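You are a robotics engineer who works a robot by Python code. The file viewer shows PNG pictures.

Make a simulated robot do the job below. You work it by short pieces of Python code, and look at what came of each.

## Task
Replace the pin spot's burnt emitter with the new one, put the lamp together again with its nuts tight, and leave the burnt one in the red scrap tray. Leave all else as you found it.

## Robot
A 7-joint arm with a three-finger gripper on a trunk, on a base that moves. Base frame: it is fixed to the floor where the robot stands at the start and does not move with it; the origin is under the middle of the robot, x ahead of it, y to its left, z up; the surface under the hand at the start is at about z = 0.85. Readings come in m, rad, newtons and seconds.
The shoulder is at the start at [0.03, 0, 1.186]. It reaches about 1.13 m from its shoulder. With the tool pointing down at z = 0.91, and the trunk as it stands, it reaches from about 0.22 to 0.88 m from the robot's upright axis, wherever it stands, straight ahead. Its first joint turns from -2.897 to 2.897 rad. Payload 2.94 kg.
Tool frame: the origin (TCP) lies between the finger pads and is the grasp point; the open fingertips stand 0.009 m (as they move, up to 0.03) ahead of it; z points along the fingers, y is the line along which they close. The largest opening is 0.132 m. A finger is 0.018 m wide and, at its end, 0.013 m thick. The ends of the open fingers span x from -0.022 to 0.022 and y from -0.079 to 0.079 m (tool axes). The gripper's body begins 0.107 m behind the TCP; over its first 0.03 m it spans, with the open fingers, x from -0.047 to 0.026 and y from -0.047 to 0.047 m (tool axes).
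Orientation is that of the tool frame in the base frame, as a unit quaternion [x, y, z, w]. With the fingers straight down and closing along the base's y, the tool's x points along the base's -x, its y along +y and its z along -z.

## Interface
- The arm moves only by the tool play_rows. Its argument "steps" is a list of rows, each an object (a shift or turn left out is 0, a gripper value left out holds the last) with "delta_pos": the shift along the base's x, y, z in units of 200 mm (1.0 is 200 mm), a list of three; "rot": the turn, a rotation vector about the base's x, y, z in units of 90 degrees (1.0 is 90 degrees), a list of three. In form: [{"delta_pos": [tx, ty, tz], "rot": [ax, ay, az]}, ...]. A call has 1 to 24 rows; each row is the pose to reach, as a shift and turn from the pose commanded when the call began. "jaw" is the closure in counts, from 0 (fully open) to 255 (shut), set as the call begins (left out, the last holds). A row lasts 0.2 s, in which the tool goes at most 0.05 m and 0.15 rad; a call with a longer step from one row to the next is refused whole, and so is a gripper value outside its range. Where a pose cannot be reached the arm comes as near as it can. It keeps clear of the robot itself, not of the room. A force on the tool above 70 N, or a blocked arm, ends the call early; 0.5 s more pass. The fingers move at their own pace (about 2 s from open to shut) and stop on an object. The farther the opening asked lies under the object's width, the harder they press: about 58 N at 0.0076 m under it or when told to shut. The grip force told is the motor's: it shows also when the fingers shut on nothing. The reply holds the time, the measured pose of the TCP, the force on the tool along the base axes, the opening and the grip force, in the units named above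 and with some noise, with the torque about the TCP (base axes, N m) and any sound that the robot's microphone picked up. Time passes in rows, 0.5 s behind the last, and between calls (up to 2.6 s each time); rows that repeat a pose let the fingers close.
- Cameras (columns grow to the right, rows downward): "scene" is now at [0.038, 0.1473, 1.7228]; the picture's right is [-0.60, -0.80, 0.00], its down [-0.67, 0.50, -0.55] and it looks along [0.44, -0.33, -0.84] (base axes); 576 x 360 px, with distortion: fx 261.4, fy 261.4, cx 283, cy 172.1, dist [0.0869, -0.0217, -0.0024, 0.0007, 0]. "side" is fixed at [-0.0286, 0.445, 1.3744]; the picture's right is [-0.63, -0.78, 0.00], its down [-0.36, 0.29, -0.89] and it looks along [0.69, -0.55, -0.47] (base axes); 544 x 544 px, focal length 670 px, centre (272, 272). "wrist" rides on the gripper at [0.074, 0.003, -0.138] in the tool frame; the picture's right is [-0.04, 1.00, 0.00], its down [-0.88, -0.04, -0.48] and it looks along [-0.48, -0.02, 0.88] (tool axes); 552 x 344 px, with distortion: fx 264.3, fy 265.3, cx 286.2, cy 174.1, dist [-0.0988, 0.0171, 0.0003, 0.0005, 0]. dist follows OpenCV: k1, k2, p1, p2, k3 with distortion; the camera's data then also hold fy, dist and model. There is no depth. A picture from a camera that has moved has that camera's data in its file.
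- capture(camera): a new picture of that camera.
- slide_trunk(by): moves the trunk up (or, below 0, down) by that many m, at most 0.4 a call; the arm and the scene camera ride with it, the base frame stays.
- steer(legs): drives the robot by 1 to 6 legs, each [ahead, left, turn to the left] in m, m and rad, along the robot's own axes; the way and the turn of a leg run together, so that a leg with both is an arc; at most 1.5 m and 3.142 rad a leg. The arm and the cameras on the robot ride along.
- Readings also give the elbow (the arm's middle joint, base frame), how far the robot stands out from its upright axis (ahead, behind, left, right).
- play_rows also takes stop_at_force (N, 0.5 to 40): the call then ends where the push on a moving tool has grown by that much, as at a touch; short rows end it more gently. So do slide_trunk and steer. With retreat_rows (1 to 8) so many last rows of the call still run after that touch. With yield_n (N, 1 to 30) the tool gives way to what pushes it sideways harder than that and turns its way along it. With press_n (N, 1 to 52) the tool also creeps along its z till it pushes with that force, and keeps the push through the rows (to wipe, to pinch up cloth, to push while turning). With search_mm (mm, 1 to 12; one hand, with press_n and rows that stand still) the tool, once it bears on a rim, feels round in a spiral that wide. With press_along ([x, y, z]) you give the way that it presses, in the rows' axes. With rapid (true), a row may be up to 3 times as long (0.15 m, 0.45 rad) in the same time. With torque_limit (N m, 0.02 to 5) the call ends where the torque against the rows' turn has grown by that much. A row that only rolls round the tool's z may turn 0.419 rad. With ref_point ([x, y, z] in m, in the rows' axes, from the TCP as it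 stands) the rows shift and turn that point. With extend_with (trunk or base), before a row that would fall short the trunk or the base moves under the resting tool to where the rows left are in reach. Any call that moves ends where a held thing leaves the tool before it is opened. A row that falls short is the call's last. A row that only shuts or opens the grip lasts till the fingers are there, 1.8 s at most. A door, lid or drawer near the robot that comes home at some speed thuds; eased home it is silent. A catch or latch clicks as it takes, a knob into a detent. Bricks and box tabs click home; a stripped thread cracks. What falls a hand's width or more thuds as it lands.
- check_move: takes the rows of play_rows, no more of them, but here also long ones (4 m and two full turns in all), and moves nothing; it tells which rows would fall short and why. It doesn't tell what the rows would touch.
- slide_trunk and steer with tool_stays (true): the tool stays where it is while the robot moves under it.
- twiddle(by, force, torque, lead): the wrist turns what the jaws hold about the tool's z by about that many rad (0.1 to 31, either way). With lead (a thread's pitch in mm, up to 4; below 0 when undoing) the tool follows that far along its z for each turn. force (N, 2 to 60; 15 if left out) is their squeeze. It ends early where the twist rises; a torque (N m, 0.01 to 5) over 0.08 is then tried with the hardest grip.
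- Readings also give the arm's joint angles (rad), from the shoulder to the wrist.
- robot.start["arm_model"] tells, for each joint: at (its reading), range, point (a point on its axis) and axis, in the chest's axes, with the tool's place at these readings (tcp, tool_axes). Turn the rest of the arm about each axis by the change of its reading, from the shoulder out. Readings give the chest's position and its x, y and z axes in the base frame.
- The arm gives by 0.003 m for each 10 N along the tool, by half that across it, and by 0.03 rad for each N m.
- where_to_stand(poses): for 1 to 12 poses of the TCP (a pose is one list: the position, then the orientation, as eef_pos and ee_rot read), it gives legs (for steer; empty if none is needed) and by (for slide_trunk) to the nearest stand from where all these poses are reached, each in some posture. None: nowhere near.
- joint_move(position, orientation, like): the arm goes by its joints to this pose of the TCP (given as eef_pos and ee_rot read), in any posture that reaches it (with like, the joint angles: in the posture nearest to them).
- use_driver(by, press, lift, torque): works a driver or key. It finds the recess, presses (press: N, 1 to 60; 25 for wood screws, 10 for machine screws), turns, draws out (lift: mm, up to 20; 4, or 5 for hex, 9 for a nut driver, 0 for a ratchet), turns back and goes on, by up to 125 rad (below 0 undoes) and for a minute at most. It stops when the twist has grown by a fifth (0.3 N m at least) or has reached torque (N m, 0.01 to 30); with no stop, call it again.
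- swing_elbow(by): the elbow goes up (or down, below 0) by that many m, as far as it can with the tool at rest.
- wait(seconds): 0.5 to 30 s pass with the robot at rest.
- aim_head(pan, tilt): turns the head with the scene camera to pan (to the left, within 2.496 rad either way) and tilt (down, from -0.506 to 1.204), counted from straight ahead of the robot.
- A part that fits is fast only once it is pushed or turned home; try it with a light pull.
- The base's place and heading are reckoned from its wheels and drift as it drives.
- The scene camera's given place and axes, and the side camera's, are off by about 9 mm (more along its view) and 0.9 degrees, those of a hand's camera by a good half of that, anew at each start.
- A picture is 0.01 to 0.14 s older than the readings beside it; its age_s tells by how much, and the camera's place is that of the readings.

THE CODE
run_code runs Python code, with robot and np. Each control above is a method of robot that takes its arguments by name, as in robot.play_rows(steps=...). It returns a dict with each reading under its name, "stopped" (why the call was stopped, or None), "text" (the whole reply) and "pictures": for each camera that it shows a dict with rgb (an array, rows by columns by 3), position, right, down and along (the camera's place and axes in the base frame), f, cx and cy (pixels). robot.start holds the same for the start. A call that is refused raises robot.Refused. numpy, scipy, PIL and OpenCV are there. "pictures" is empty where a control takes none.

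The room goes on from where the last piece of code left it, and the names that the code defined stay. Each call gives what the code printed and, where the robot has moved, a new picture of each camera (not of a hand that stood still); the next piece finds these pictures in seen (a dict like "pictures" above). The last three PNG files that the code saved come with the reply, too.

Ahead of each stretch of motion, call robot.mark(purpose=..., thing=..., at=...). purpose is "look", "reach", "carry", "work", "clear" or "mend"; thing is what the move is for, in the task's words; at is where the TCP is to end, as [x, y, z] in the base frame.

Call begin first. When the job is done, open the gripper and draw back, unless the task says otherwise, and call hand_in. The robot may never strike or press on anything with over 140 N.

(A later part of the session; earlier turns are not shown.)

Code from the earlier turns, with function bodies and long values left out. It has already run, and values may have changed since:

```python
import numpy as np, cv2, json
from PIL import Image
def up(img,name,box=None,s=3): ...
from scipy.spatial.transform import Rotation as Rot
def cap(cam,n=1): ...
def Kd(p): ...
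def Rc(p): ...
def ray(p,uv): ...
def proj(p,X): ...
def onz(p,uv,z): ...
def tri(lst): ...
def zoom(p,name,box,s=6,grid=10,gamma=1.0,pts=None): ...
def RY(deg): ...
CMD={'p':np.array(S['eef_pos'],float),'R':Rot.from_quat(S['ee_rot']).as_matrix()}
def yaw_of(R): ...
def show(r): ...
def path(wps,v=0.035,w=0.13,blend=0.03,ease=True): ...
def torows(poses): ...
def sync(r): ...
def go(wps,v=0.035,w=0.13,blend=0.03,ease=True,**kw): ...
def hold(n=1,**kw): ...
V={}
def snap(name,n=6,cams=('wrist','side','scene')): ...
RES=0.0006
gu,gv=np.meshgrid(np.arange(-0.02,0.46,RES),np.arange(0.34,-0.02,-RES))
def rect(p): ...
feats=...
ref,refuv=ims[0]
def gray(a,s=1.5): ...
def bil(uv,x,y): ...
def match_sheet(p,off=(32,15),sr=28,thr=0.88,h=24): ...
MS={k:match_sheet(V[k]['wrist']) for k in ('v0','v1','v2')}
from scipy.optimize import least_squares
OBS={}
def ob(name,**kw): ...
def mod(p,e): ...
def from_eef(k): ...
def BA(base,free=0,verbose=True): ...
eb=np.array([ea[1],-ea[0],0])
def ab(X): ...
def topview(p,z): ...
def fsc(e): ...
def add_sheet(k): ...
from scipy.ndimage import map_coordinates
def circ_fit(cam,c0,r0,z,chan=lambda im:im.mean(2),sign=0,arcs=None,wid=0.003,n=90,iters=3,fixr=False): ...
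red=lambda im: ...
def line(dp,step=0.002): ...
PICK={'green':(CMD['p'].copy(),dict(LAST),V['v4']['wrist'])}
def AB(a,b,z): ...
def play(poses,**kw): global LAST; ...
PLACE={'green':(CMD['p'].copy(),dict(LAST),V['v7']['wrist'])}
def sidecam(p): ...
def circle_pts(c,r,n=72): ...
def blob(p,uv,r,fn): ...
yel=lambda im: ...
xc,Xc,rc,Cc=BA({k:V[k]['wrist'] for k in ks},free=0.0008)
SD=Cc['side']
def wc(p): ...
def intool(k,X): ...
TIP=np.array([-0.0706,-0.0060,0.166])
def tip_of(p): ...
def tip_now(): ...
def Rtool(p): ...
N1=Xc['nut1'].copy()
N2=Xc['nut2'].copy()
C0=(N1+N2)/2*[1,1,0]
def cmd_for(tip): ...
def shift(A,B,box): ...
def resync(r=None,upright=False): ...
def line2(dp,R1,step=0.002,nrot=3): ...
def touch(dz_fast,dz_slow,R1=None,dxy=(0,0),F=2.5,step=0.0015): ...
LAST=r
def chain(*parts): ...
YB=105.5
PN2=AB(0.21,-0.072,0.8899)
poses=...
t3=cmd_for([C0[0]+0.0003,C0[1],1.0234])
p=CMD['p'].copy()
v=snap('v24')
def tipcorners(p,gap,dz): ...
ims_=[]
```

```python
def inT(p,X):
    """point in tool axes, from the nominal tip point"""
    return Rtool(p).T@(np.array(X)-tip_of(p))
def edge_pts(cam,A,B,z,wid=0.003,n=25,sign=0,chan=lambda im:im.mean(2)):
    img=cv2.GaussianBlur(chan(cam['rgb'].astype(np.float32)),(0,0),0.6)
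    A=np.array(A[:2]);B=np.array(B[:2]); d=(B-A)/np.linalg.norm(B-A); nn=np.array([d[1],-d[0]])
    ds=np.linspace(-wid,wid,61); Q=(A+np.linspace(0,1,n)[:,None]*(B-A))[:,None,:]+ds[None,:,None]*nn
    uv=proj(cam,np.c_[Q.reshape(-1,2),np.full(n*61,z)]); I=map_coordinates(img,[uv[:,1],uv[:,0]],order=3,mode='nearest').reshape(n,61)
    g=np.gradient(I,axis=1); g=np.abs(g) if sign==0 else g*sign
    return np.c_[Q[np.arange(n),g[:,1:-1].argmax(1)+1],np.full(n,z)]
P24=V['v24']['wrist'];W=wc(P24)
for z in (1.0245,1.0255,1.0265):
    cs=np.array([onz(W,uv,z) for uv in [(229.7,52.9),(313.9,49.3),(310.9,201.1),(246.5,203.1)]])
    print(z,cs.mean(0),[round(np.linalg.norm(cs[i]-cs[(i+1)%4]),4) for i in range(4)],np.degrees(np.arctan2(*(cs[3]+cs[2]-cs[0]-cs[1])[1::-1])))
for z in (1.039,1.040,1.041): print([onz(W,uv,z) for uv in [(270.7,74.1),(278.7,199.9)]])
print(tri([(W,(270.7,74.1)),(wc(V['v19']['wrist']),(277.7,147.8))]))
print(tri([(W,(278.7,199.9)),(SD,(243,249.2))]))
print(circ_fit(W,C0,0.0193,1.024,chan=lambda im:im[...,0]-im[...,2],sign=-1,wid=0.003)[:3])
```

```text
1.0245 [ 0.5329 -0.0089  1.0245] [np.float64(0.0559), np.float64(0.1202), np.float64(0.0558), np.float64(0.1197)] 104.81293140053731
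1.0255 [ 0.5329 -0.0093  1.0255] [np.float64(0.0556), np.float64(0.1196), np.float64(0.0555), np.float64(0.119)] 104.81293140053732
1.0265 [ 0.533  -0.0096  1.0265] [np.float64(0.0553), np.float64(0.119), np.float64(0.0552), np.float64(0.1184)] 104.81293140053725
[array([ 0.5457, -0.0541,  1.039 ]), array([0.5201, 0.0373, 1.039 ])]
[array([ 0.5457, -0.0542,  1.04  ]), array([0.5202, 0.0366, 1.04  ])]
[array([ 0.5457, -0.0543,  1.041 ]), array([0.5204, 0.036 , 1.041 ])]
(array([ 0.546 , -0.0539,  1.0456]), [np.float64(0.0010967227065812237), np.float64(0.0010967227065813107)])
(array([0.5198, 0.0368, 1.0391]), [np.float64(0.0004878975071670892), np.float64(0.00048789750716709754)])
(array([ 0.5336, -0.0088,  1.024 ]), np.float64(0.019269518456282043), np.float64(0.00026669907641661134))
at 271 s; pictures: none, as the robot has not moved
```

```python
spts=np.array([Xc[n] for n in Xc if n[0]=='s']); c=spts.mean(0);u,s_,vt=np.linalg.svd(spts-c);n_=vt[2]*np.sign(vt[2][2]);print(n_,s_)
e1=np.cross([0,0,1],n_);e1/=np.linalg.norm(e1);e2=np.cross(n_,e1)
old_uv=[bil(refuv,*f) for f in feats]
def onplane(cam,uv): o,d=ray(cam,uv); return o+d*((c-o)@n_)/(d@n_)
O=onplane(SD,(27,456)); print('corners',ab(O),ab(onplane(SD,(161.5,115))))
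G=O+gu[...,None]*e1+gv[...,None]*e2
ref,refuv=rect(sidecam(V['v2']['side']))
feats=[]
for uv in old_uv:
    X=onplane(SD,uv)-O; feats.append((int(round((X@e1+0.02)/RES)),int(round((0.34-X@e2)/RES))))
OBS={n:o for n,o in OBS.items() if n[0]!='s'}
ks=['v0','v1','v2','v3','v5','v6','v7','v9','v10','v11','v12','v17','v18','v19','v20','v22','v24']
for k in ks:
    MS[k]=match_sheet(wc(V[k]['wrist']),off=(0,0),sr=14,thr=0.93)
    for i,m in MS[k].items(): ob('s%d'%i,side=bil(refuv,*feats[i]),**{k:m[0]})
    print(k,len(MS[k]),np.round(np.median([m[2:] for m in MS[k].values()],0),1) if MS[k] else '')
for k,uv in (('v11',(288,170.5)),('v22',(171,67))): ob('emit',**{k:blob(V[k]['wrist'],uv,13 if k=='v11' else 26,yel)})
for k in ('v9','v10'):
    W=wc(V[k]['wrist']); ob('nut1',**{k:proj(W,circ_fit(W,N1,0.0042,1.0414,sign=+1,wid=0.002)[0])[0]})
for k in ('v17','v18'):
    W=wc(V[k]['wrist']); ob('nut2',**{k:proj(W,circ_fit(W,N2,0.0042,1.0414,sign=+1,wid=0.002)[0])[0]})
ob('nut2',v9=(285.2,239.3))
ob('lowFR',v24=(300.5,43.3),side=(312.3,322.8)); ob('baseFR',v24=(318,33.5),side=(331,351),v19=(318.8,103.5))
ks=[k for k in ks if len(MS[k])>=3]
import time;t=time.time()
xd,Xd,rd,Cd=BA({k:V[k]['wrist'] for k in ks},free=0.0008); print(ks,time.time()-t)
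for n in ('nut1','nut2','emit','topFL','topBL','topFR','lowFL','lowBL','lowFR','baseFL','baseBL','baseFR'): print(n,Xd[n],round(np.linalg.norm(rd[n]),2))
```

```text
[-0.8231 -0.2663  0.5015] [0.5778 0.3074 0.0013]
corners [0.2923 0.1126 0.8555] [-0.1194  0.2861  1.1143]
v0 23 [0.9 1. ]
v1 21 [ 1.1 -2. ]
v2 16 [0.6 1. ]
v3 9 [-0.6 -0.8]
v5 11 [-1.2  0.2]
v6 3 [0.7 0.3]
v7 2 [-0.5 -0.5]
v9 14 [-0.1  0. ]
v10 13 [ 0.9 -1.3]
v11 16 [ 1.2 -0.8]
v12 6 [ 2.6 -3.2]
v17 14 [-1.1  0.3]
v18 12 [1.6 1.4]
v19 11 [ 3.  -3.6]
v20 12 [ 3.4 -0.6]
v22 0 
v24 18 [ 5.4 -3.4]
cost 45.7 rms sheet 0.03966110955382861 other 0.2695342621462122
[[  2.8967   3.2542   0.2706   6.2845 -14.7308  -3.9359]
 [  5.7036   4.4668   0.6086   1.1501  -3.4459  -6.0739]
 [ -0.0117   0.3347   0.6227   0.2685   0.2553   0.7191]
 [ -0.6771  -0.4822   0.6034  -1.9417  -0.5784   0.4433]
 [  0.6515  -0.3939  -0.0685   0.0853  -0.3041   0.087 ]
 [ -0.4334  -0.0912  -0.0819  -0.0947   0.4319  -1.8238]
 [  0.3425   0.2348   0.6186   0.5418  -0.2542  -0.3841]
 [  0.0398  -0.4457  -0.2046  -0.0616  -0.0446   0.4303]
 [ -0.1313   0.0135  -0.4267   0.0471   0.1186   0.5222]
 [ -0.5132  -0.5159   0.0058  -0.8051   0.1664   0.791 ]
 [ -0.2425  -0.2096  -0.4254  -0.3575   0.3378  -0.4281]
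 [  0.375    0.2371  -0.3807   0.66     0.2182  -0.3149]
 [ -0.4478   0.5869   0.9966   0.9183   0.7539   0.1528]
 [  0.3704  -0.0323  -0.1105   0.1375  -0.3628  -1.5537]
 [  0.6725   0.0307  -0.3967   0.0453  -0.2871  -0.6766]
 [ -0.3721   0.1365  -1.0691  -0.5939   0.3465   1.0927]
 [  0.5909   0.9138   0.5803   0.8662  -1.4517   0.0127]]
['v0', 'v1', 'v2', 'v3', 'v5', 'v6', 'v9', 'v10', 'v11', 'v12', 'v17', 'v18', 'v19', 'v20', 'v24'] 29.976444482803345
nut1 [0.5177 0.0375 1.041 ] 0.6
nut2 [ 0.543  -0.0529  1.0413] 0.44
emit [0.4807 0.1386 0.8696] 0.25
topFL [0.4881 0.0422 1.0247] 0.94
topBL [0.5409 0.0573 1.0252] 1.15
topFR [ 0.5205 -0.0728  1.0249] 0.59
lowFL [0.4866 0.0406 0.8965] 0.8
lowBL [0.5426 0.056  0.8974] 1.28
lowFR [ 0.5192 -0.0731  0.8972] 0.03
baseFL [0.4607 0.0441 0.8567] 1.14
baseBL [0.5629 0.0731 0.8562] 0.84
baseFR [ 0.4983 -0.0887  0.8563] 0.65
at 271 s; pictures: none, as the robot has not moved
```

```python
Xc,Cc,xc=Xd,Cd,xd; SD=Cc['side']; EW=xd[:6]
Rct=Rot.from_matrix([Rc(wc(V[k]['wrist']))@Rot.from_quat(V[k]['r']['ee_rot']).as_matrix() for k in V]).mean().as_matrix()
A_=np.mean([intool('v2',Xc['tA%d'%i]) for i in (1,2,3,4)],0); print(A_,intool('v2',Xc['tB1']),intool('v2',Xc['pA3']),intool('v2',Xc['pB3']))
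c,rr,e,_=circ_fit(Cc['v5'],C0,0.0208,1.0855,red,+1,wid=0.003); print(intool('v5',c),rr)
for k in ('v13','v20','v22'):
    p=V[k]['wrist'];W=wc(p);tp=tip_of(p)
    c,rr,e,_=circ_fit(W,tp,0.0042,tp[2]+0.004,sign=+1,wid=0.002); print(k,inT(p,c)+TIP,rr)
TIP=np.array([(A_[0]+intool('v2',Xc['tB1'])[0]-0.009)/2,(intool('v2',Xc['pA3'])[1]+intool('v2',Xc['pB3'])[1])/2,0.166]);print(TIP)
W=wc(P24)
cs=np.array([onz(W,uv,1.0255) for uv in [(229.7,52.9),(313.9,49.3),(310.9,201.1),(246.5,203.1)]]); pc=cs.mean(0)
ypl=np.degrees(np.arctan2(*(cs[3]+cs[2]-cs[0]-cs[1])[1::-1]))
print(pc,tip_of(P24),ypl,yaw_of(Rtool(P24)),Rtool(P24)[:2,2])
cs2=np.array([onz(Cc['v24'],uv,1.0255) for uv in [(229.7,52.9),(313.9,49.3),(310.9,201.1),(246.5,203.1)]]);print(cs2.mean(0))
```

```text
[-0.0704  0.0319  0.1657] [-0.0624 -0.0444  0.1678] [-0.0473  0.0444  0.1377] [-0.0607 -0.0559  0.1377]
[-0.0709 -0.0062  0.1288] 0.020906849518136532
v13 [-0.071  -0.0059  0.162 ] 0.00413508006667651
v20 [-0.0698 -0.006   0.162 ] 0.004295694160942382
v22 [-0.0699 -0.0059  0.162 ] 0.00415055783648177
[-0.0709 -0.0058  0.166 ]
[ 0.5322 -0.0091  1.0255] [ 0.53   -0.009   1.0476] 104.80743951366881 105.59343537871959 [-0.0055 -0.0055]
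[ 0.5311 -0.008   1.0255]
at 271 s; pictures: none, as the robot has not moved
```

```python
def adj(p_pic,dtarget,yaw=None,k=0.7):
    """new commanded orientation that takes out the lean seen in this picture"""
    Rm=Rtool(p_pic); Rd=RY(yaw_of(Rm) if yaw is None else yaw)
    rv=Rot.from_matrix(Rd@Rm.T).as_rotvec(); rv[:2]*=k
    return Rot.from_rotvec(rv).as_matrix()@CMD['R']
R1=adj(P24,None,104.8)
r=play(line2([0.0022,0,-0.0240],R1,0.006),jaw=126)
v=snap('v25'); P=v['wrist'];W=wc(P); print(tip_of(P),yaw_of(Rtool(P)),Rtool(P)[:2,2])
def plate_fit(P,c0,yaw0,z,sides=((-0.055,-0.028),(0.028,0.055))):
    W=wc(P); c=np.array(c0[:2],float); y=np.radians(yaw0)
    for it in range(2):
        a=np.array([np.cos(y),np.sin(y)]); b=np.array([a[1],-a[0]]); E=[]
        for sg in (1,-1):
            for s0,s1 in sides: E.append((0,sg,edge_pts(W,c+s0*a+sg*0.0278*b,c+s1*a+sg*0.0278*b,z,0.004/(it+1),12)))
            E.append((1,sg,edge_pts(W,c+sg*0.0597*a-0.022*b,c+sg*0.0597*a+0.022*b,z,0.004/(it+1),16)))
        def f(x):
            a=np.array([np.cos(x[2]),np.sin(x[2])]); b=np.array([a[1],-a[0]])
            return np.concatenate([(e[:,:2]-x[:2])@(a if t else b)-sg*(0.0597 if t else 0.0278) for t,sg,e in E])
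        s=least_squares(f,np.r_[c,y],loss='cauchy',f_scale=0.0003,x_scale=[1e-3,1e-3,1e-2]); c,y=s.x[:2],s.x[2]
    return np.r_[c,z],np.degrees(y),np.median(abs(s.fun)),proj(W,np.vstack([e for _,_,e in E]))
c,y,e,E=plate_fit(P,pc,104.8,1.0255); print(c,y,e,inT(P,c))
zoom(P,'a.png',(180,20,380,260),4,10,0.6,E)
zoom(v['side'],'b.png',(205,210,335,292),8,5,0.55)
```

```text
t 272.1 pos [ 0.5329 -0.0064  1.0528] err mm [-1.7 -2.8  2.4] yaw 105.1 tilt [-0.0044  0.0008] F [-1.4, 0.5, 0.1] T [0.0, 0.01, 0.0] gap 0.0671 gf 0.1 stopped None
  | joints allow a turn about the tool's z of: [4.712, -1.047]
[ 0.5325 -0.007   1.0246] 105.01456029025944 [-0.0044  0.0022]
[ 0.5308 -0.0071  1.0255] 105.0281231773349 0.00029579863437699007 [-0.0003  0.0017 -0.0009]
at 272 s; pictures: scene, wrist, side, a.png, b.png
```

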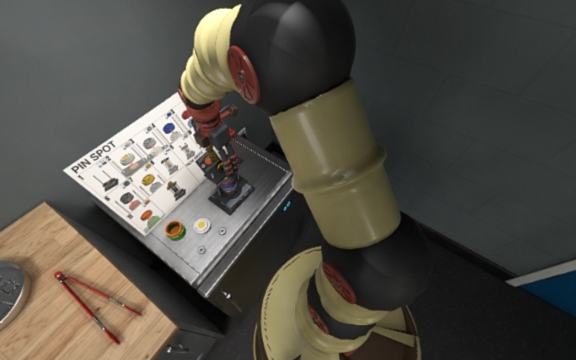

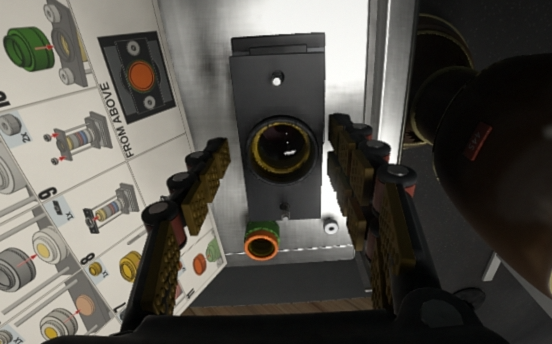

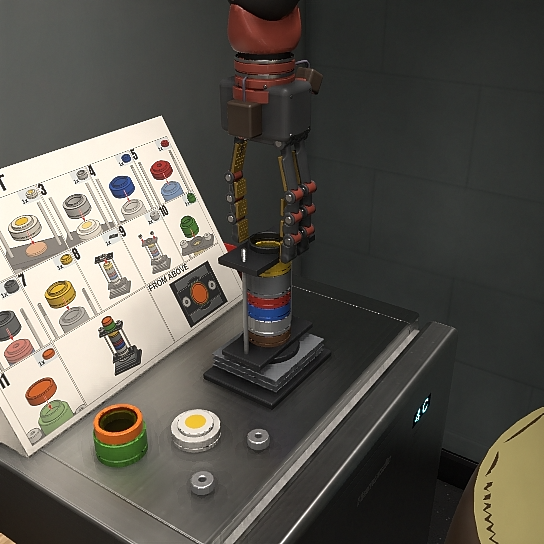

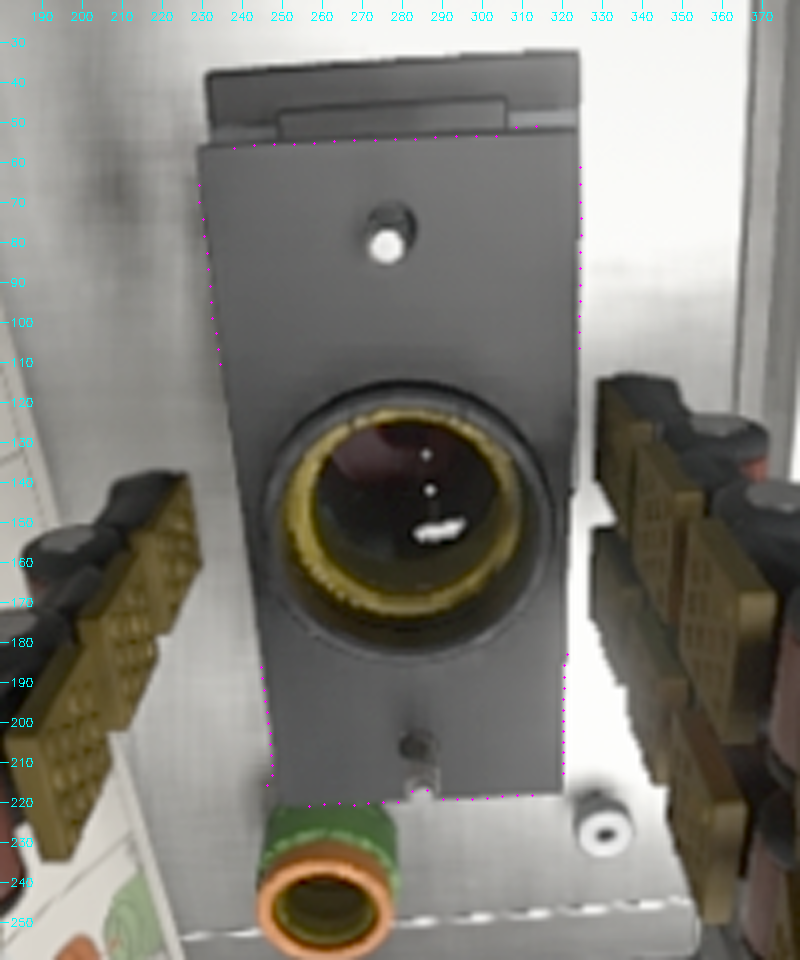

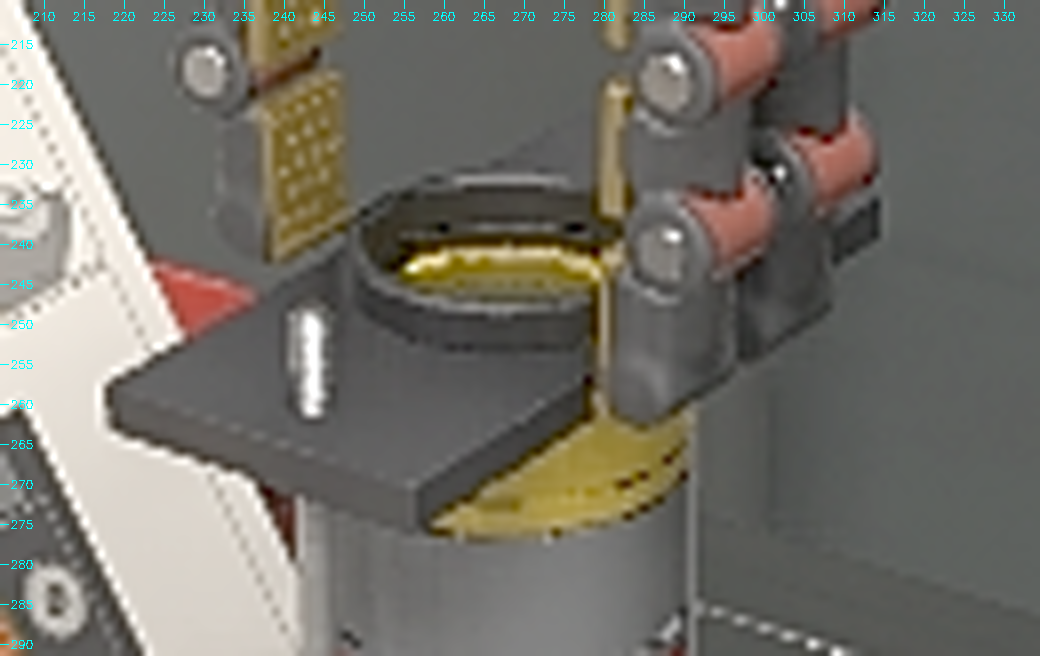

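```python
k='v25'; MS[k]=match_sheet(wc(V[k]['wrist']),off=(0,0),sr=14,thr=0.93)
for i,m in MS[k].items(): ob('s%d'%i,side=bil(refuv,*feats[i]),**{k:m[0]})
ob('lowFR',v25=(306,43.8)); ob('baseFR',v25=(324.3,32.2))
ks2=ks+['v25']
xe,Xe,re_,Ce=BA({k:from_eef(k) for k in ks2},free=0.0008)
for n in ('nut1','nut2','emit','topFL','topBL','topFR','lowFL','lowBL','lowFR','baseFL','baseBL','baseFR'): print(n,Xe[n],round(np.linalg.norm(re_[n]),2))
for k in ks:
    t_true=Cc[k]['position']+Rc(Cc[k]).T@Rct@TIP
    print(k,'true-cam',np.round((t_true-tip_of(V[k]['wrist']))*1e3,1),'true-read',np.round((t_true-V[k]['r']['eef_pos'])*1e3,1),V[k]['r']['chest position'],round(yaw_of(Rtool(V[k]['wrist']))))
```

```text
cost 49.1 rms sheet 0.044018290316137916 other 0.26843955659879165
[[  4.1582   1.802   -0.177    5.0737 -13.8318  -5.4432]
 [  3.2348   4.728   -1.2097   2.5717  -4.2961  -6.1567]
 [  0.3494  -0.27    -0.2042   0.272    0.2041   2.3257]
 [ -0.6076   0.6952   1.6772   0.6017  -2.1425  -0.0004]
 [  0.8389  -0.0723   0.3842  -1.542   -0.2387   0.754 ]
 [ -0.2197  -0.8804  -0.3816   0.1985   0.7204  -0.5291]
 [ -0.3639   0.343   -0.6754   1.102    0.1443  -0.0002]
 [ -0.0107  -0.2239   0.4172   0.1424   0.1698   0.3939]
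 [  0.2305   0.1922   0.4836   0.4203   0.5149  -0.7397]
 [  0.2335  -0.3986   0.1068  -0.4616   0.0626  -0.6064]
 [  0.8294  -0.0794  -0.2329  -0.2357  -0.4708  -0.0865]
 [  0.0715   0.0833  -0.2725   0.1881   0.4857  -0.4777]
 [ -0.3995  -0.1328  -0.2313  -1.0421  -0.0082  -0.6701]
 [ -0.0246  -0.1278   0.1532  -0.0839  -0.0125  -0.7701]
 [ -0.3487   0.1879  -0.9512  -0.2838   0.7203  -0.4933]
 [  0.5876  -0.0188  -0.0881   0.0669  -0.8952   0.5145]
 [ -0.2561   0.4497  -0.2155   0.4438  -0.4121   1.0927]
 [ -0.4121   0.2376   0.7747   0.0721  -0.0029   0.0703]]
nut1 [0.5175 0.0399 1.0405] 0.48
nut2 [ 0.5428 -0.0505  1.0406] 0.35
emit [0.4805 0.1411 0.8688] 0.26
topFL [0.4881 0.0446 1.0242] 1.01
topBL [0.5408 0.0597 1.0246] 1.03
topFR [ 0.5202 -0.0703  1.0242] 0.58
lowFL [0.4864 0.0431 0.8957] 0.79
lowBL [0.5425 0.0585 0.8965] 1.25
lowFR [ 0.5188 -0.0707  0.8963] 0.02
baseFL [0.4605 0.0466 0.8558] 1.12
baseBL [0.5628 0.0755 0.8552] 0.85
baseFR [ 0.4979 -0.0866  0.8553] 0.84
v0 true-cam [ 0.6 -0.1 -0.4] true-read [ -0.2  -2.  -27.6] [0.0044, 0.0026, 1.1854] 0
v1 true-cam [-0.7 -0.2 -0.9] true-read [  1.4  -3.6 -28.8] [0.0045, 0.0016, 1.1847] -35
v2 true-cam [ 0.6  0.5 -0.1] true-read [  1.5  -2.7 -27.9] [0.0045, 0.0014, 1.1856] -75
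v3 true-cam [-0.5  0.   0. ] true-read [  0.1  -1.9 -27.3] [0.0047, 0.0014, 1.1856] -75
v5 true-cam [ 0.5 -0.5 -0.4] true-read [  0.   -2.9 -26. ] [0.0047, 0.0014, 1.1855] -75
v6 true-cam [-0.1  0.5 -0. ] true-read [  0.6  -3.3 -28. ] [0.0054, 0.0036, 1.1853] -75
v9 true-cam [-0.2  0.1  0.4] true-read [  0.7  -3.1 -27.7] [0.005, 0.0014, 1.1855] -75
v10 true-cam [-0.7  0.4 -0.3] true-read [  0.6  -2.2 -27.6] [0.0051, 0.0012, 1.1854] -75
v11 true-cam [ 0.4 -0.4  0.2] true-read [ -1.4  -2.5 -27.4] [0.005, 0.0011, 1.1854] 106
v12 true-cam [-0.3 -0.2  0.5] true-read [ -0.7  -2.4 -27.3] [0.005, 0.0012, 1.1854] 157
v17 true-cam [ 0.8 -1.  -0.5] true-read [  0.1  -2.2 -27.1] [0.0054, 0.0012, 1.1855] -23
v18 true-cam [0.1 0.4 0.1] true-read [  0.7  -2.3 -27.8] [0.0052, 0.0012, 1.1855] -23
v19 true-cam [-0.3 -0.7  0.4] true-read [ -0.2  -2.  -26.5] [0.0055, 0.001, 1.1854] 147
v20 true-cam [0.7 0.1 1. ] true-read [ -0.6  -3.  -27.6] [0.0055, 0.0011, 1.1855] 147
v24 true-cam [-1.1  1.  -0. ] true-read [ -0.1  -1.7 -27. ] [0.0049, 0.0015, 1.185] 106
at 272 s; pictures: none, as the robot has not moved
```

```python
RB=np.array([0.0002,-0.0025,-0.0274])
def tip_est(P=None,r=None):
    P=P or robot.capture(camera='wrist')['pictures']['wrist']; r=r or LAST
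    return 0.5*(tip_of(P)+np.array(r['eef_pos'])+RB)
r=play(line(-0.0015*eb+[0,0,-0.0014],0.003),jaw=134)
v=snap('v26',4,('wrist','side')); P=v['wrist']; print(tip_of(P),tip_est(P))
c,y,e,E=plate_fit(P,pc,104.8,1.0255); d=inT(P,c); print(c,y,e,d)
if abs(d[1])<0.001 and 1.0222<tip_est(P)[2]<1.0248:
    r=hold(3,jaw=156)
    v=snap('v27'); P=v['wrist']; print(tip_of(P),tip_est(P))
    c,y,e,E=plate_fit(P,pc,104.8,1.0255); print(c,y,e,inT(P,c))
zoom(P,'a.png',(180,20,380,260),4,10,0.6,E)
zoom(v['side'],'b.png',(205,210,335,292),8,5,0.55)
```

```text
t 273.0 pos [ 0.5322 -0.0053  1.0503] err mm [-1.  -1.3  1.3] yaw 104.5 tilt [-0.0068 -0.0023] F [0.5, 0.6, -0.1] T [-0.01, 0.01, -0.01] gap 0.0633 gf 0.1 stopped None
  | joints allow a turn about the tool's z of: [4.712, -1.047]
[ 0.5306 -0.0079  1.0222] [ 0.5315 -0.0078  1.0226]
[ 0.5307 -0.0078  1.0255] 105.08536293807066 0.0001511106017165493 [-0.     -0.0001 -0.0033]
t 274.6 pos [ 0.5304 -0.0053  1.0498] err mm [-2.8 -1.3  0.8] yaw 105.0 tilt [-0.002  0.004] F [-1.5, 0.2, 0.9] T [0.08, 0.11, 0.08] gap 0.0563 gf 32.8 stopped None
  | mean force: [-0.9, -0.04, 1.34]
  | joints allow a turn about the tool's z of: [4.712, -1.047]
[ 0.5302 -0.0072  1.0225] [ 0.5304 -0.0075  1.0225]
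[ 0.5309 -0.0075  1.0255] 105.15418620483902 0.00018245965406746278 [ 0.0004 -0.0005 -0.003 ]
at 275 s; pictures: scene, wrist, side, a.png, b.png
```

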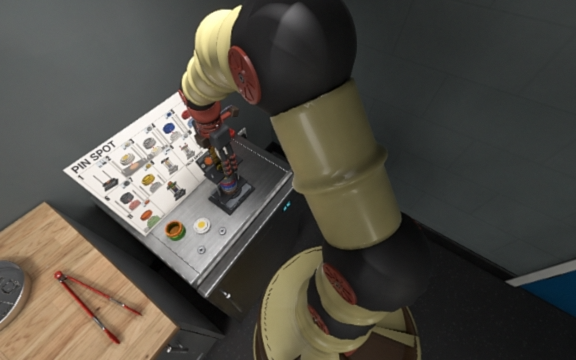

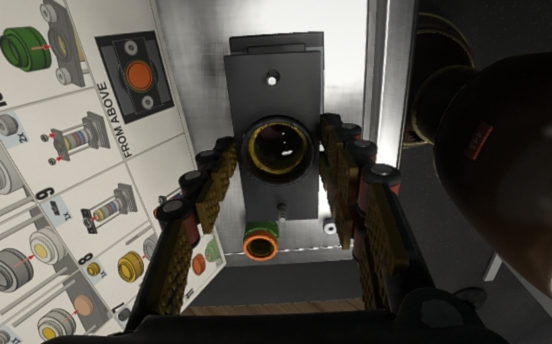

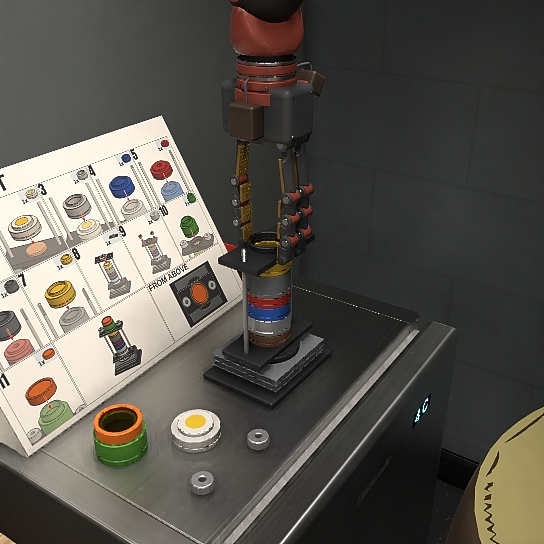

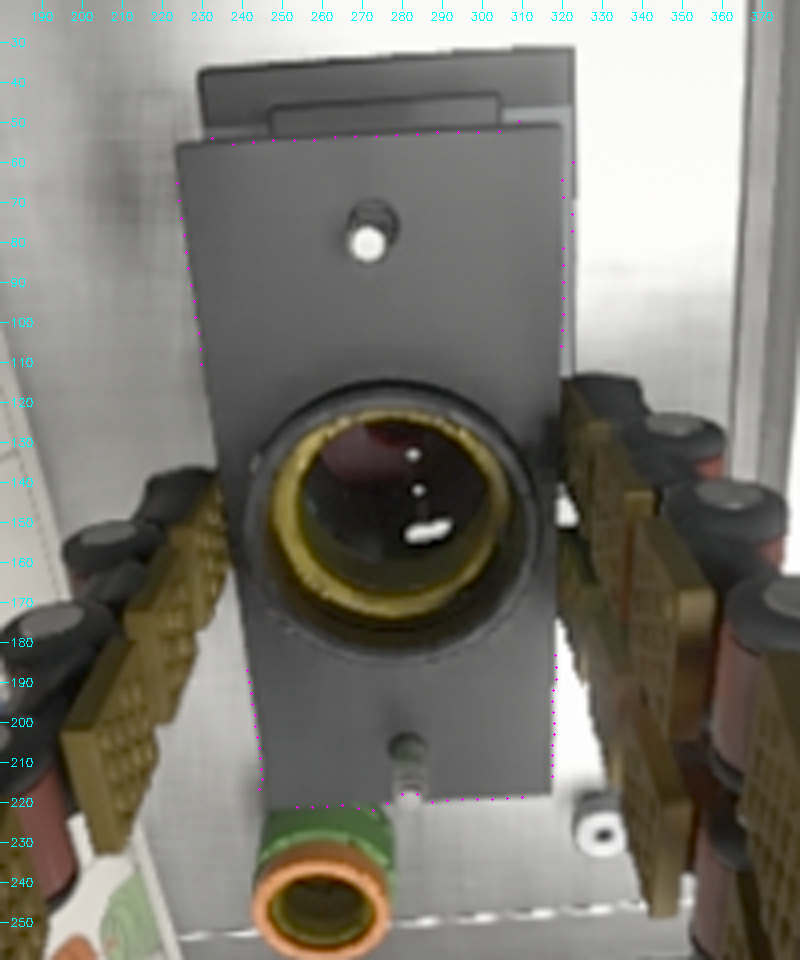

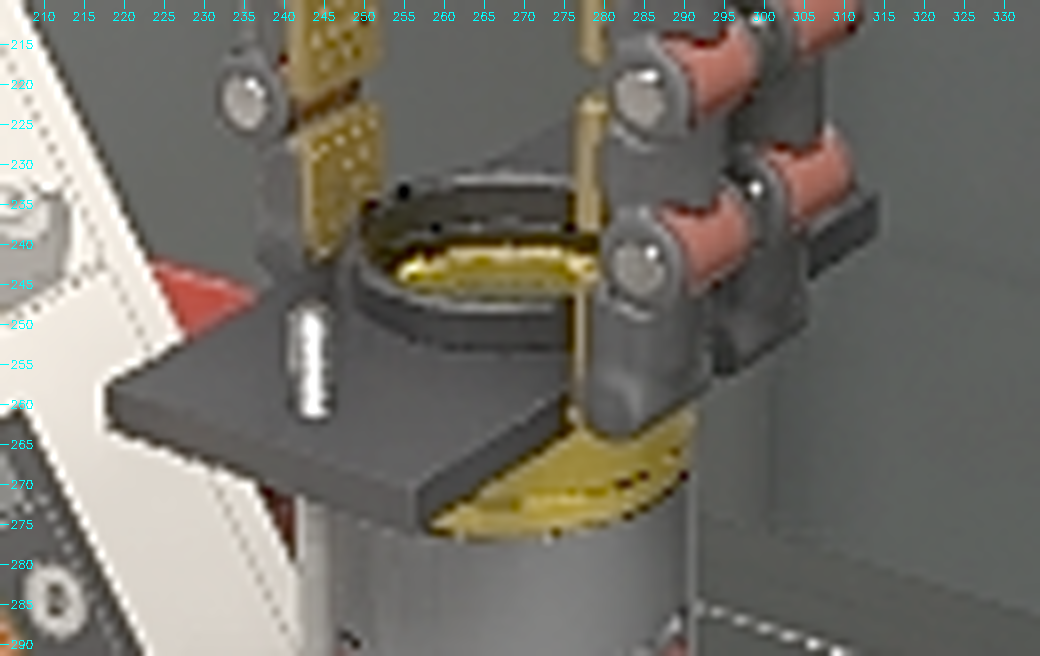

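```python
PICK['plate']=(CMD['p'].copy(),dict(LAST),V['v27']['wrist'],CMD['R'].copy())
PP=AB(-0.14,0.065,0.88)
robot.mark(purpose='carry',thing='top plate',at=[float(x) for x in PP])
r=play(line([0,0,0.03],0.005),stop_at_force=12)
v=snap('v28'); P=v['wrist']; print(tip_of(P),tip_est(P))
zoom(P,'a.png',(180,20,380,260),4,10,0.6)
zoom(v['side'],'b.png',(205,180,335,360),7,10,0.55)
```

```text
t 276.4 pos [ 0.5321 -0.0053  1.0798] err mm [-1.1 -1.3  0.8] yaw 104.8 tilt [0.0028 0.0004] F [0.2, 0.1, -1.8] T [-0.01, 0.04, 0.02] gap 0.0563 gf 33.0 stopped None
  | joints allow a turn about the tool's z of: [4.712, -1.047]
[ 0.5327 -0.008   1.0526] [ 0.5325 -0.0079  1.0525]
at 276 s; pictures: scene, wrist, side, a.png, b.png
```

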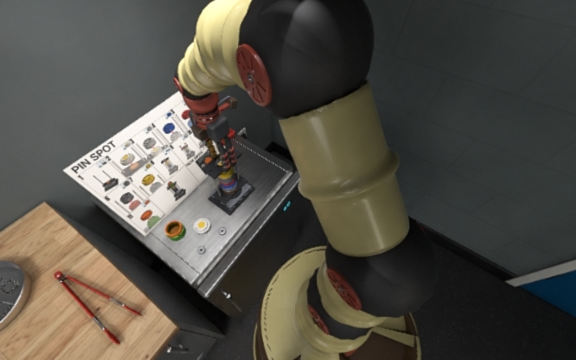

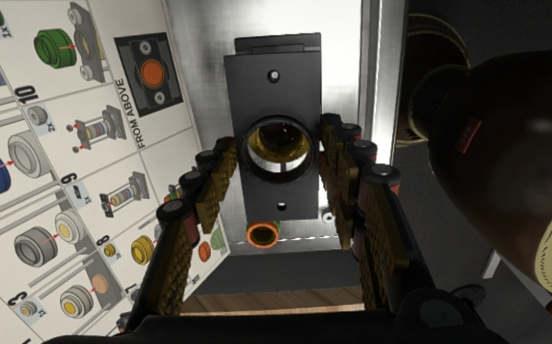

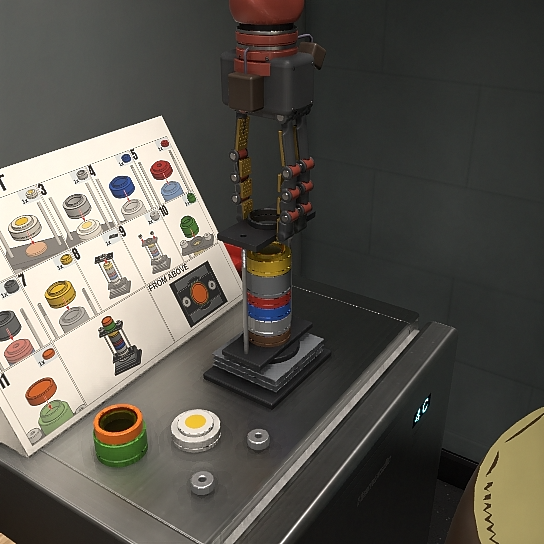

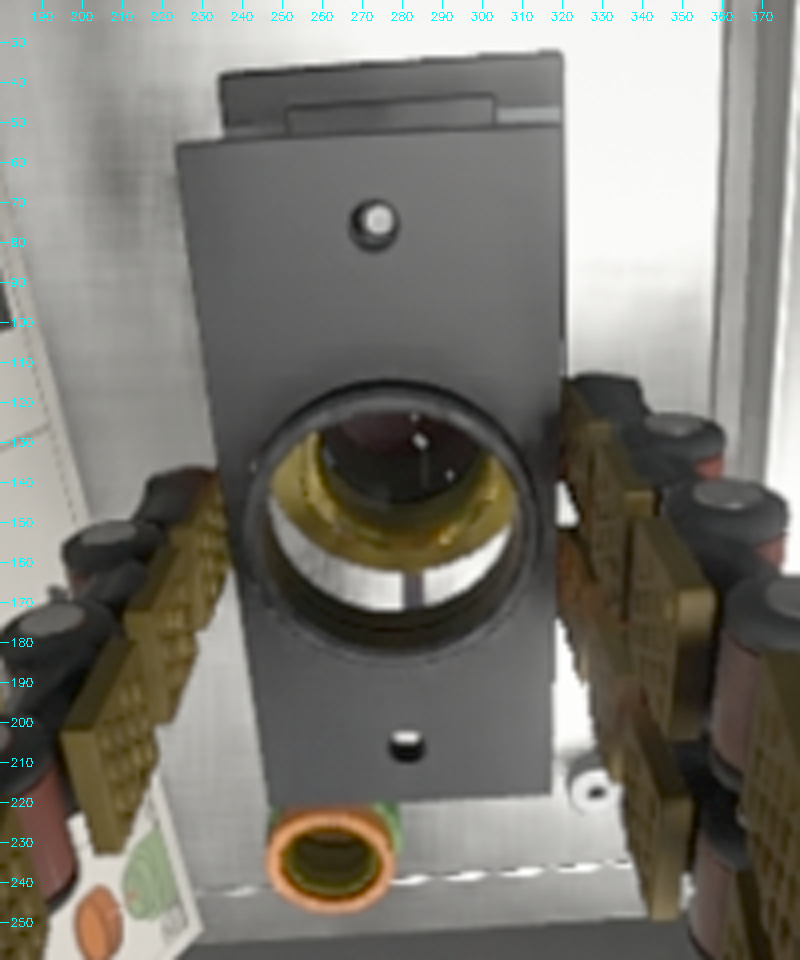

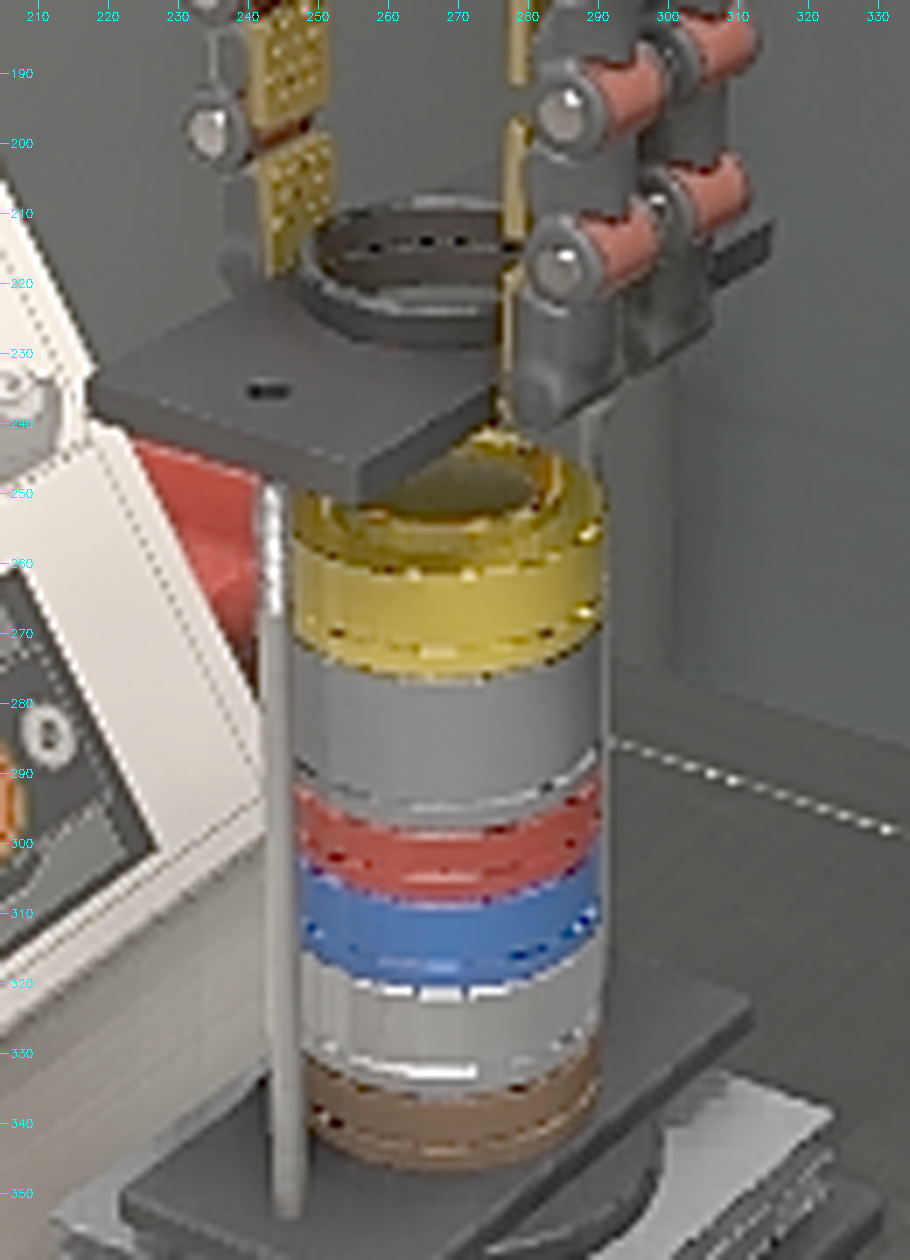

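```python
PP=AB(-0.147,0.06,0.8795)
p=CMD['p'].copy()
r=go([(p+[0,0,0.012],None),(np.r_[PP[:2],p[2]+0.012],None),(PP+[0,0,0.012],None)],v=0.035,blend=0.03)
v=snap('v29',3); print(tip_est(v['wrist']))
assert LAST['stopped'] is None
r=touch(0.006,0.014)
v=snap('v30',4); P=v['wrist']; print(tip_est(P))
up(P['rgb'],'a.png',None,2.2)
```

```text
t 279.7 pos [ 0.6274 -0.1332  0.8923] err mm [-0.6 -2.7  0.8] yaw 104.8 tilt [0.0024 0.0032] F [-0.2, 0.7, -0.9] T [0.02, -0.02, 0.0] gap 0.0563 gf 32.2 stopped None
  | joints allow a turn about the tool's z of: [5.061, -0.873]
[ 0.6271 -0.1353  0.8647]
t 282.0 pos [ 0.6269 -0.1327  0.8809] err mm [-1.1 -2.2  1. ] yaw 105.0 tilt [-0.002  0.004] F [0.7, 0.7, -0.3] T [0.08, 0.09, -0.02] gap 0.0558 gf 32.2 stopped stopped in row 9: the force on the tool changed by as much as was asked; the commanded pose now lies on the row's line, as far along as the tool got
  | joints allow a turn about the tool's z of: [5.061, -0.873]
  | stopped in row 9: the force on the tool changed by as much as was asked; the commanded pose now lies on the row's line, as far along as the tool got
[ 0.6271 -0.1347  0.8536]
at 282 s; pictures: scene, wrist, side, a.png
```

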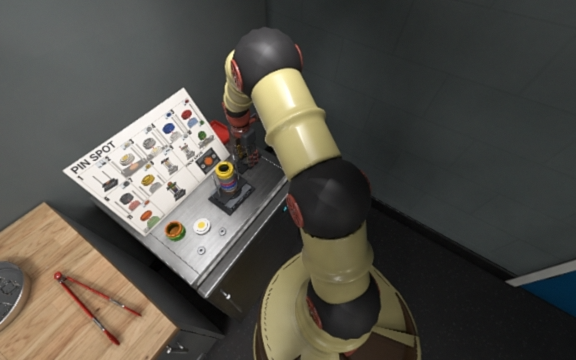

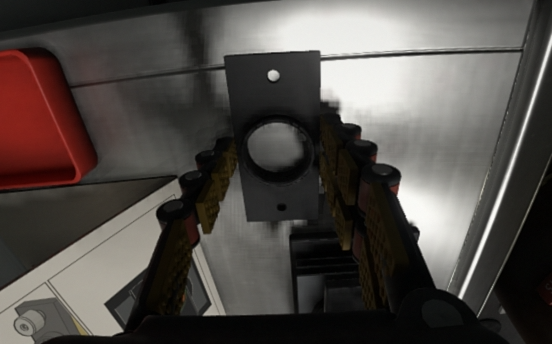

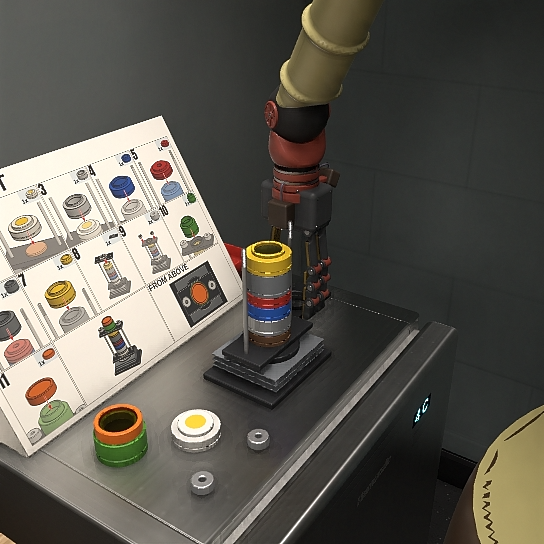

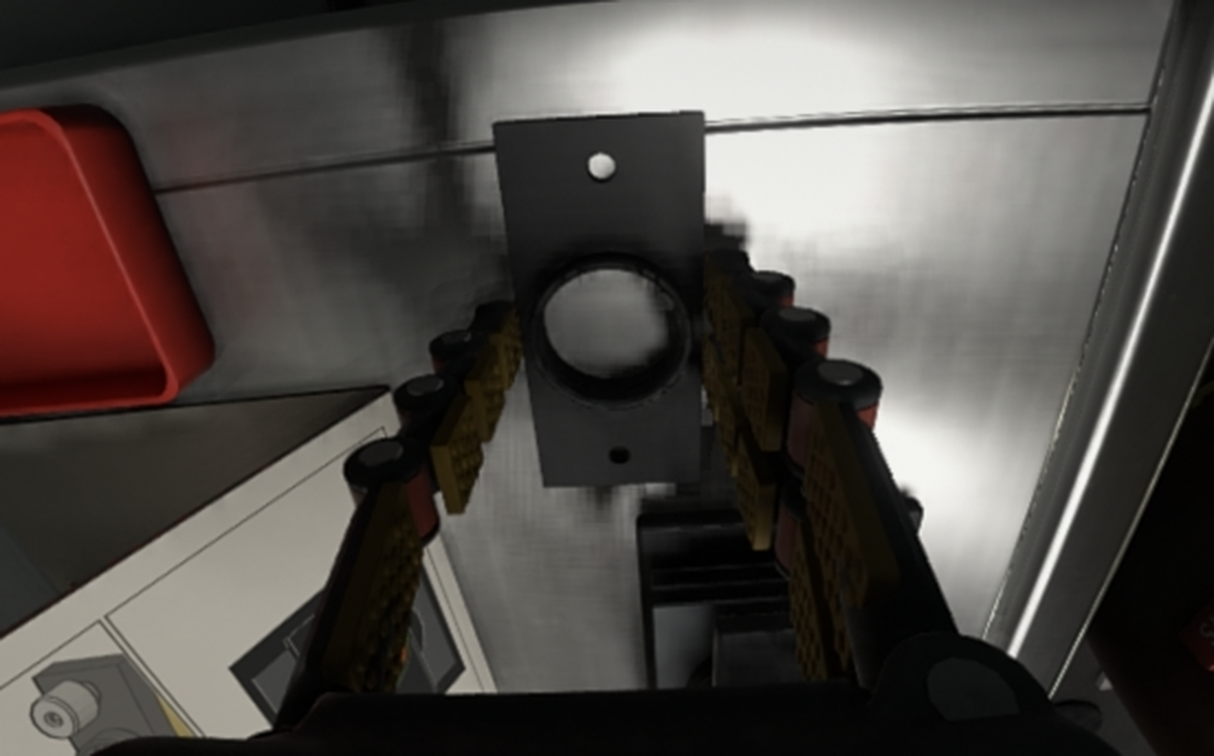

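```python
PLACE['plate']=(CMD['p'].copy(),dict(LAST),V['v30']['wrist'],CMD['R'].copy())
robot.mark(purpose='clear',thing='top plate',at=[0.627,-0.133,0.95])
r=hold(1,jaw=118)
v=snap('v31',4,('wrist','side'))
C0=np.array([0.5307,-0.0078,0.])
t4=cmd_for([C0[0],C0[1],0.92])
robot.mark(purpose='reach',thing='stack of five rings',at=[float(x) for x in t4])
p=CMD['p'].copy()
r=go([(p+[0,0,0.05],None),(np.r_[p[:2],1.10],None),(np.r_[t4[:2],1.10],None),(np.r_[t4[:2],1.066],None)],v=0.04,blend=0.035)
v=snap('v32'); P=v['wrist'];W=wc(P); print(tip_of(P),tip_est(P),Rtool(P)[:2,2])
dirc=(SD['position']-C0)[:2]; dirc/=np.linalg.norm(dirc); RR=0.0268
zs=np.arange(0.88,1.05,0.0002); uv=proj(SD,np.c_[np.tile(C0[:2]+RR*dirc,(len(zs),1)),zs])
for n,vv in dict(yellow_top=261,yel_grey=276.5,grey_red=297.5,red_blue=308.5,blue_silver=320.5,silver_brown=336,brown_bot=346.5).items(): print(n,round(zs[np.abs(uv[:,1]-vv).argmin()],4))
yb=lambda im:(im[...,0]+im[...,1])/2-im[...,2]
c,rr,e,E=circ_fit(W,C0,0.0268,1.018,chan=lambda im:im.mean(2),sign=0,wid=0.003); print(c,rr,e,inT(P,c))
zoom(P,'a.png',(180,20,380,260),5,10,0.6,E)
zoom(V['v31']['side'],'b.png',(215,225,335,375),8,10,0.55)
```

```text
t 283.1 pos [ 0.6268 -0.1327  0.8812] err mm [-1.2 -2.2  1.3] yaw 104.7 tilt [-0.0004  0.0028] F [-0.4, 0.0, -0.2] T [0.01, -0.02, -0.01] gap 0.0712 gf 1.1 stopped None
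  | mean force: [-0.08, -0.09, -0.33]
  | joints allow a turn about the tool's z of: [5.061, -0.873]
t 286.4 pos [ 0.5309 -0.0068  1.0652] err mm [-2.4 -3.  -0.8] yaw 104.7 tilt [-0.0032  0.0024] F [0.1, 0.7, 0.0] T [-0.02, 0.02, 0.01] gap 0.0712 gf 0.0 stopped None
  | joints allow a turn about the tool's z of: [4.712, -1.047]
[ 0.531  -0.0086  1.0377] [ 0.531  -0.0089  1.0378] [-0.0034  0.0025]
yellow_top 1.019
yel_grey 0.9984
grey_red 0.97
red_blue 0.9548
blue_silver 0.9376
silver_brown 0.9152
brown_bot 0.8996
[ 0.5303 -0.0079  1.018 ] 0.027626136723714945 0.00016345639822645634 [-0.0008  0.0004  0.0197]
at 286 s; pictures: scene, wrist, side, a.png, b.png
```

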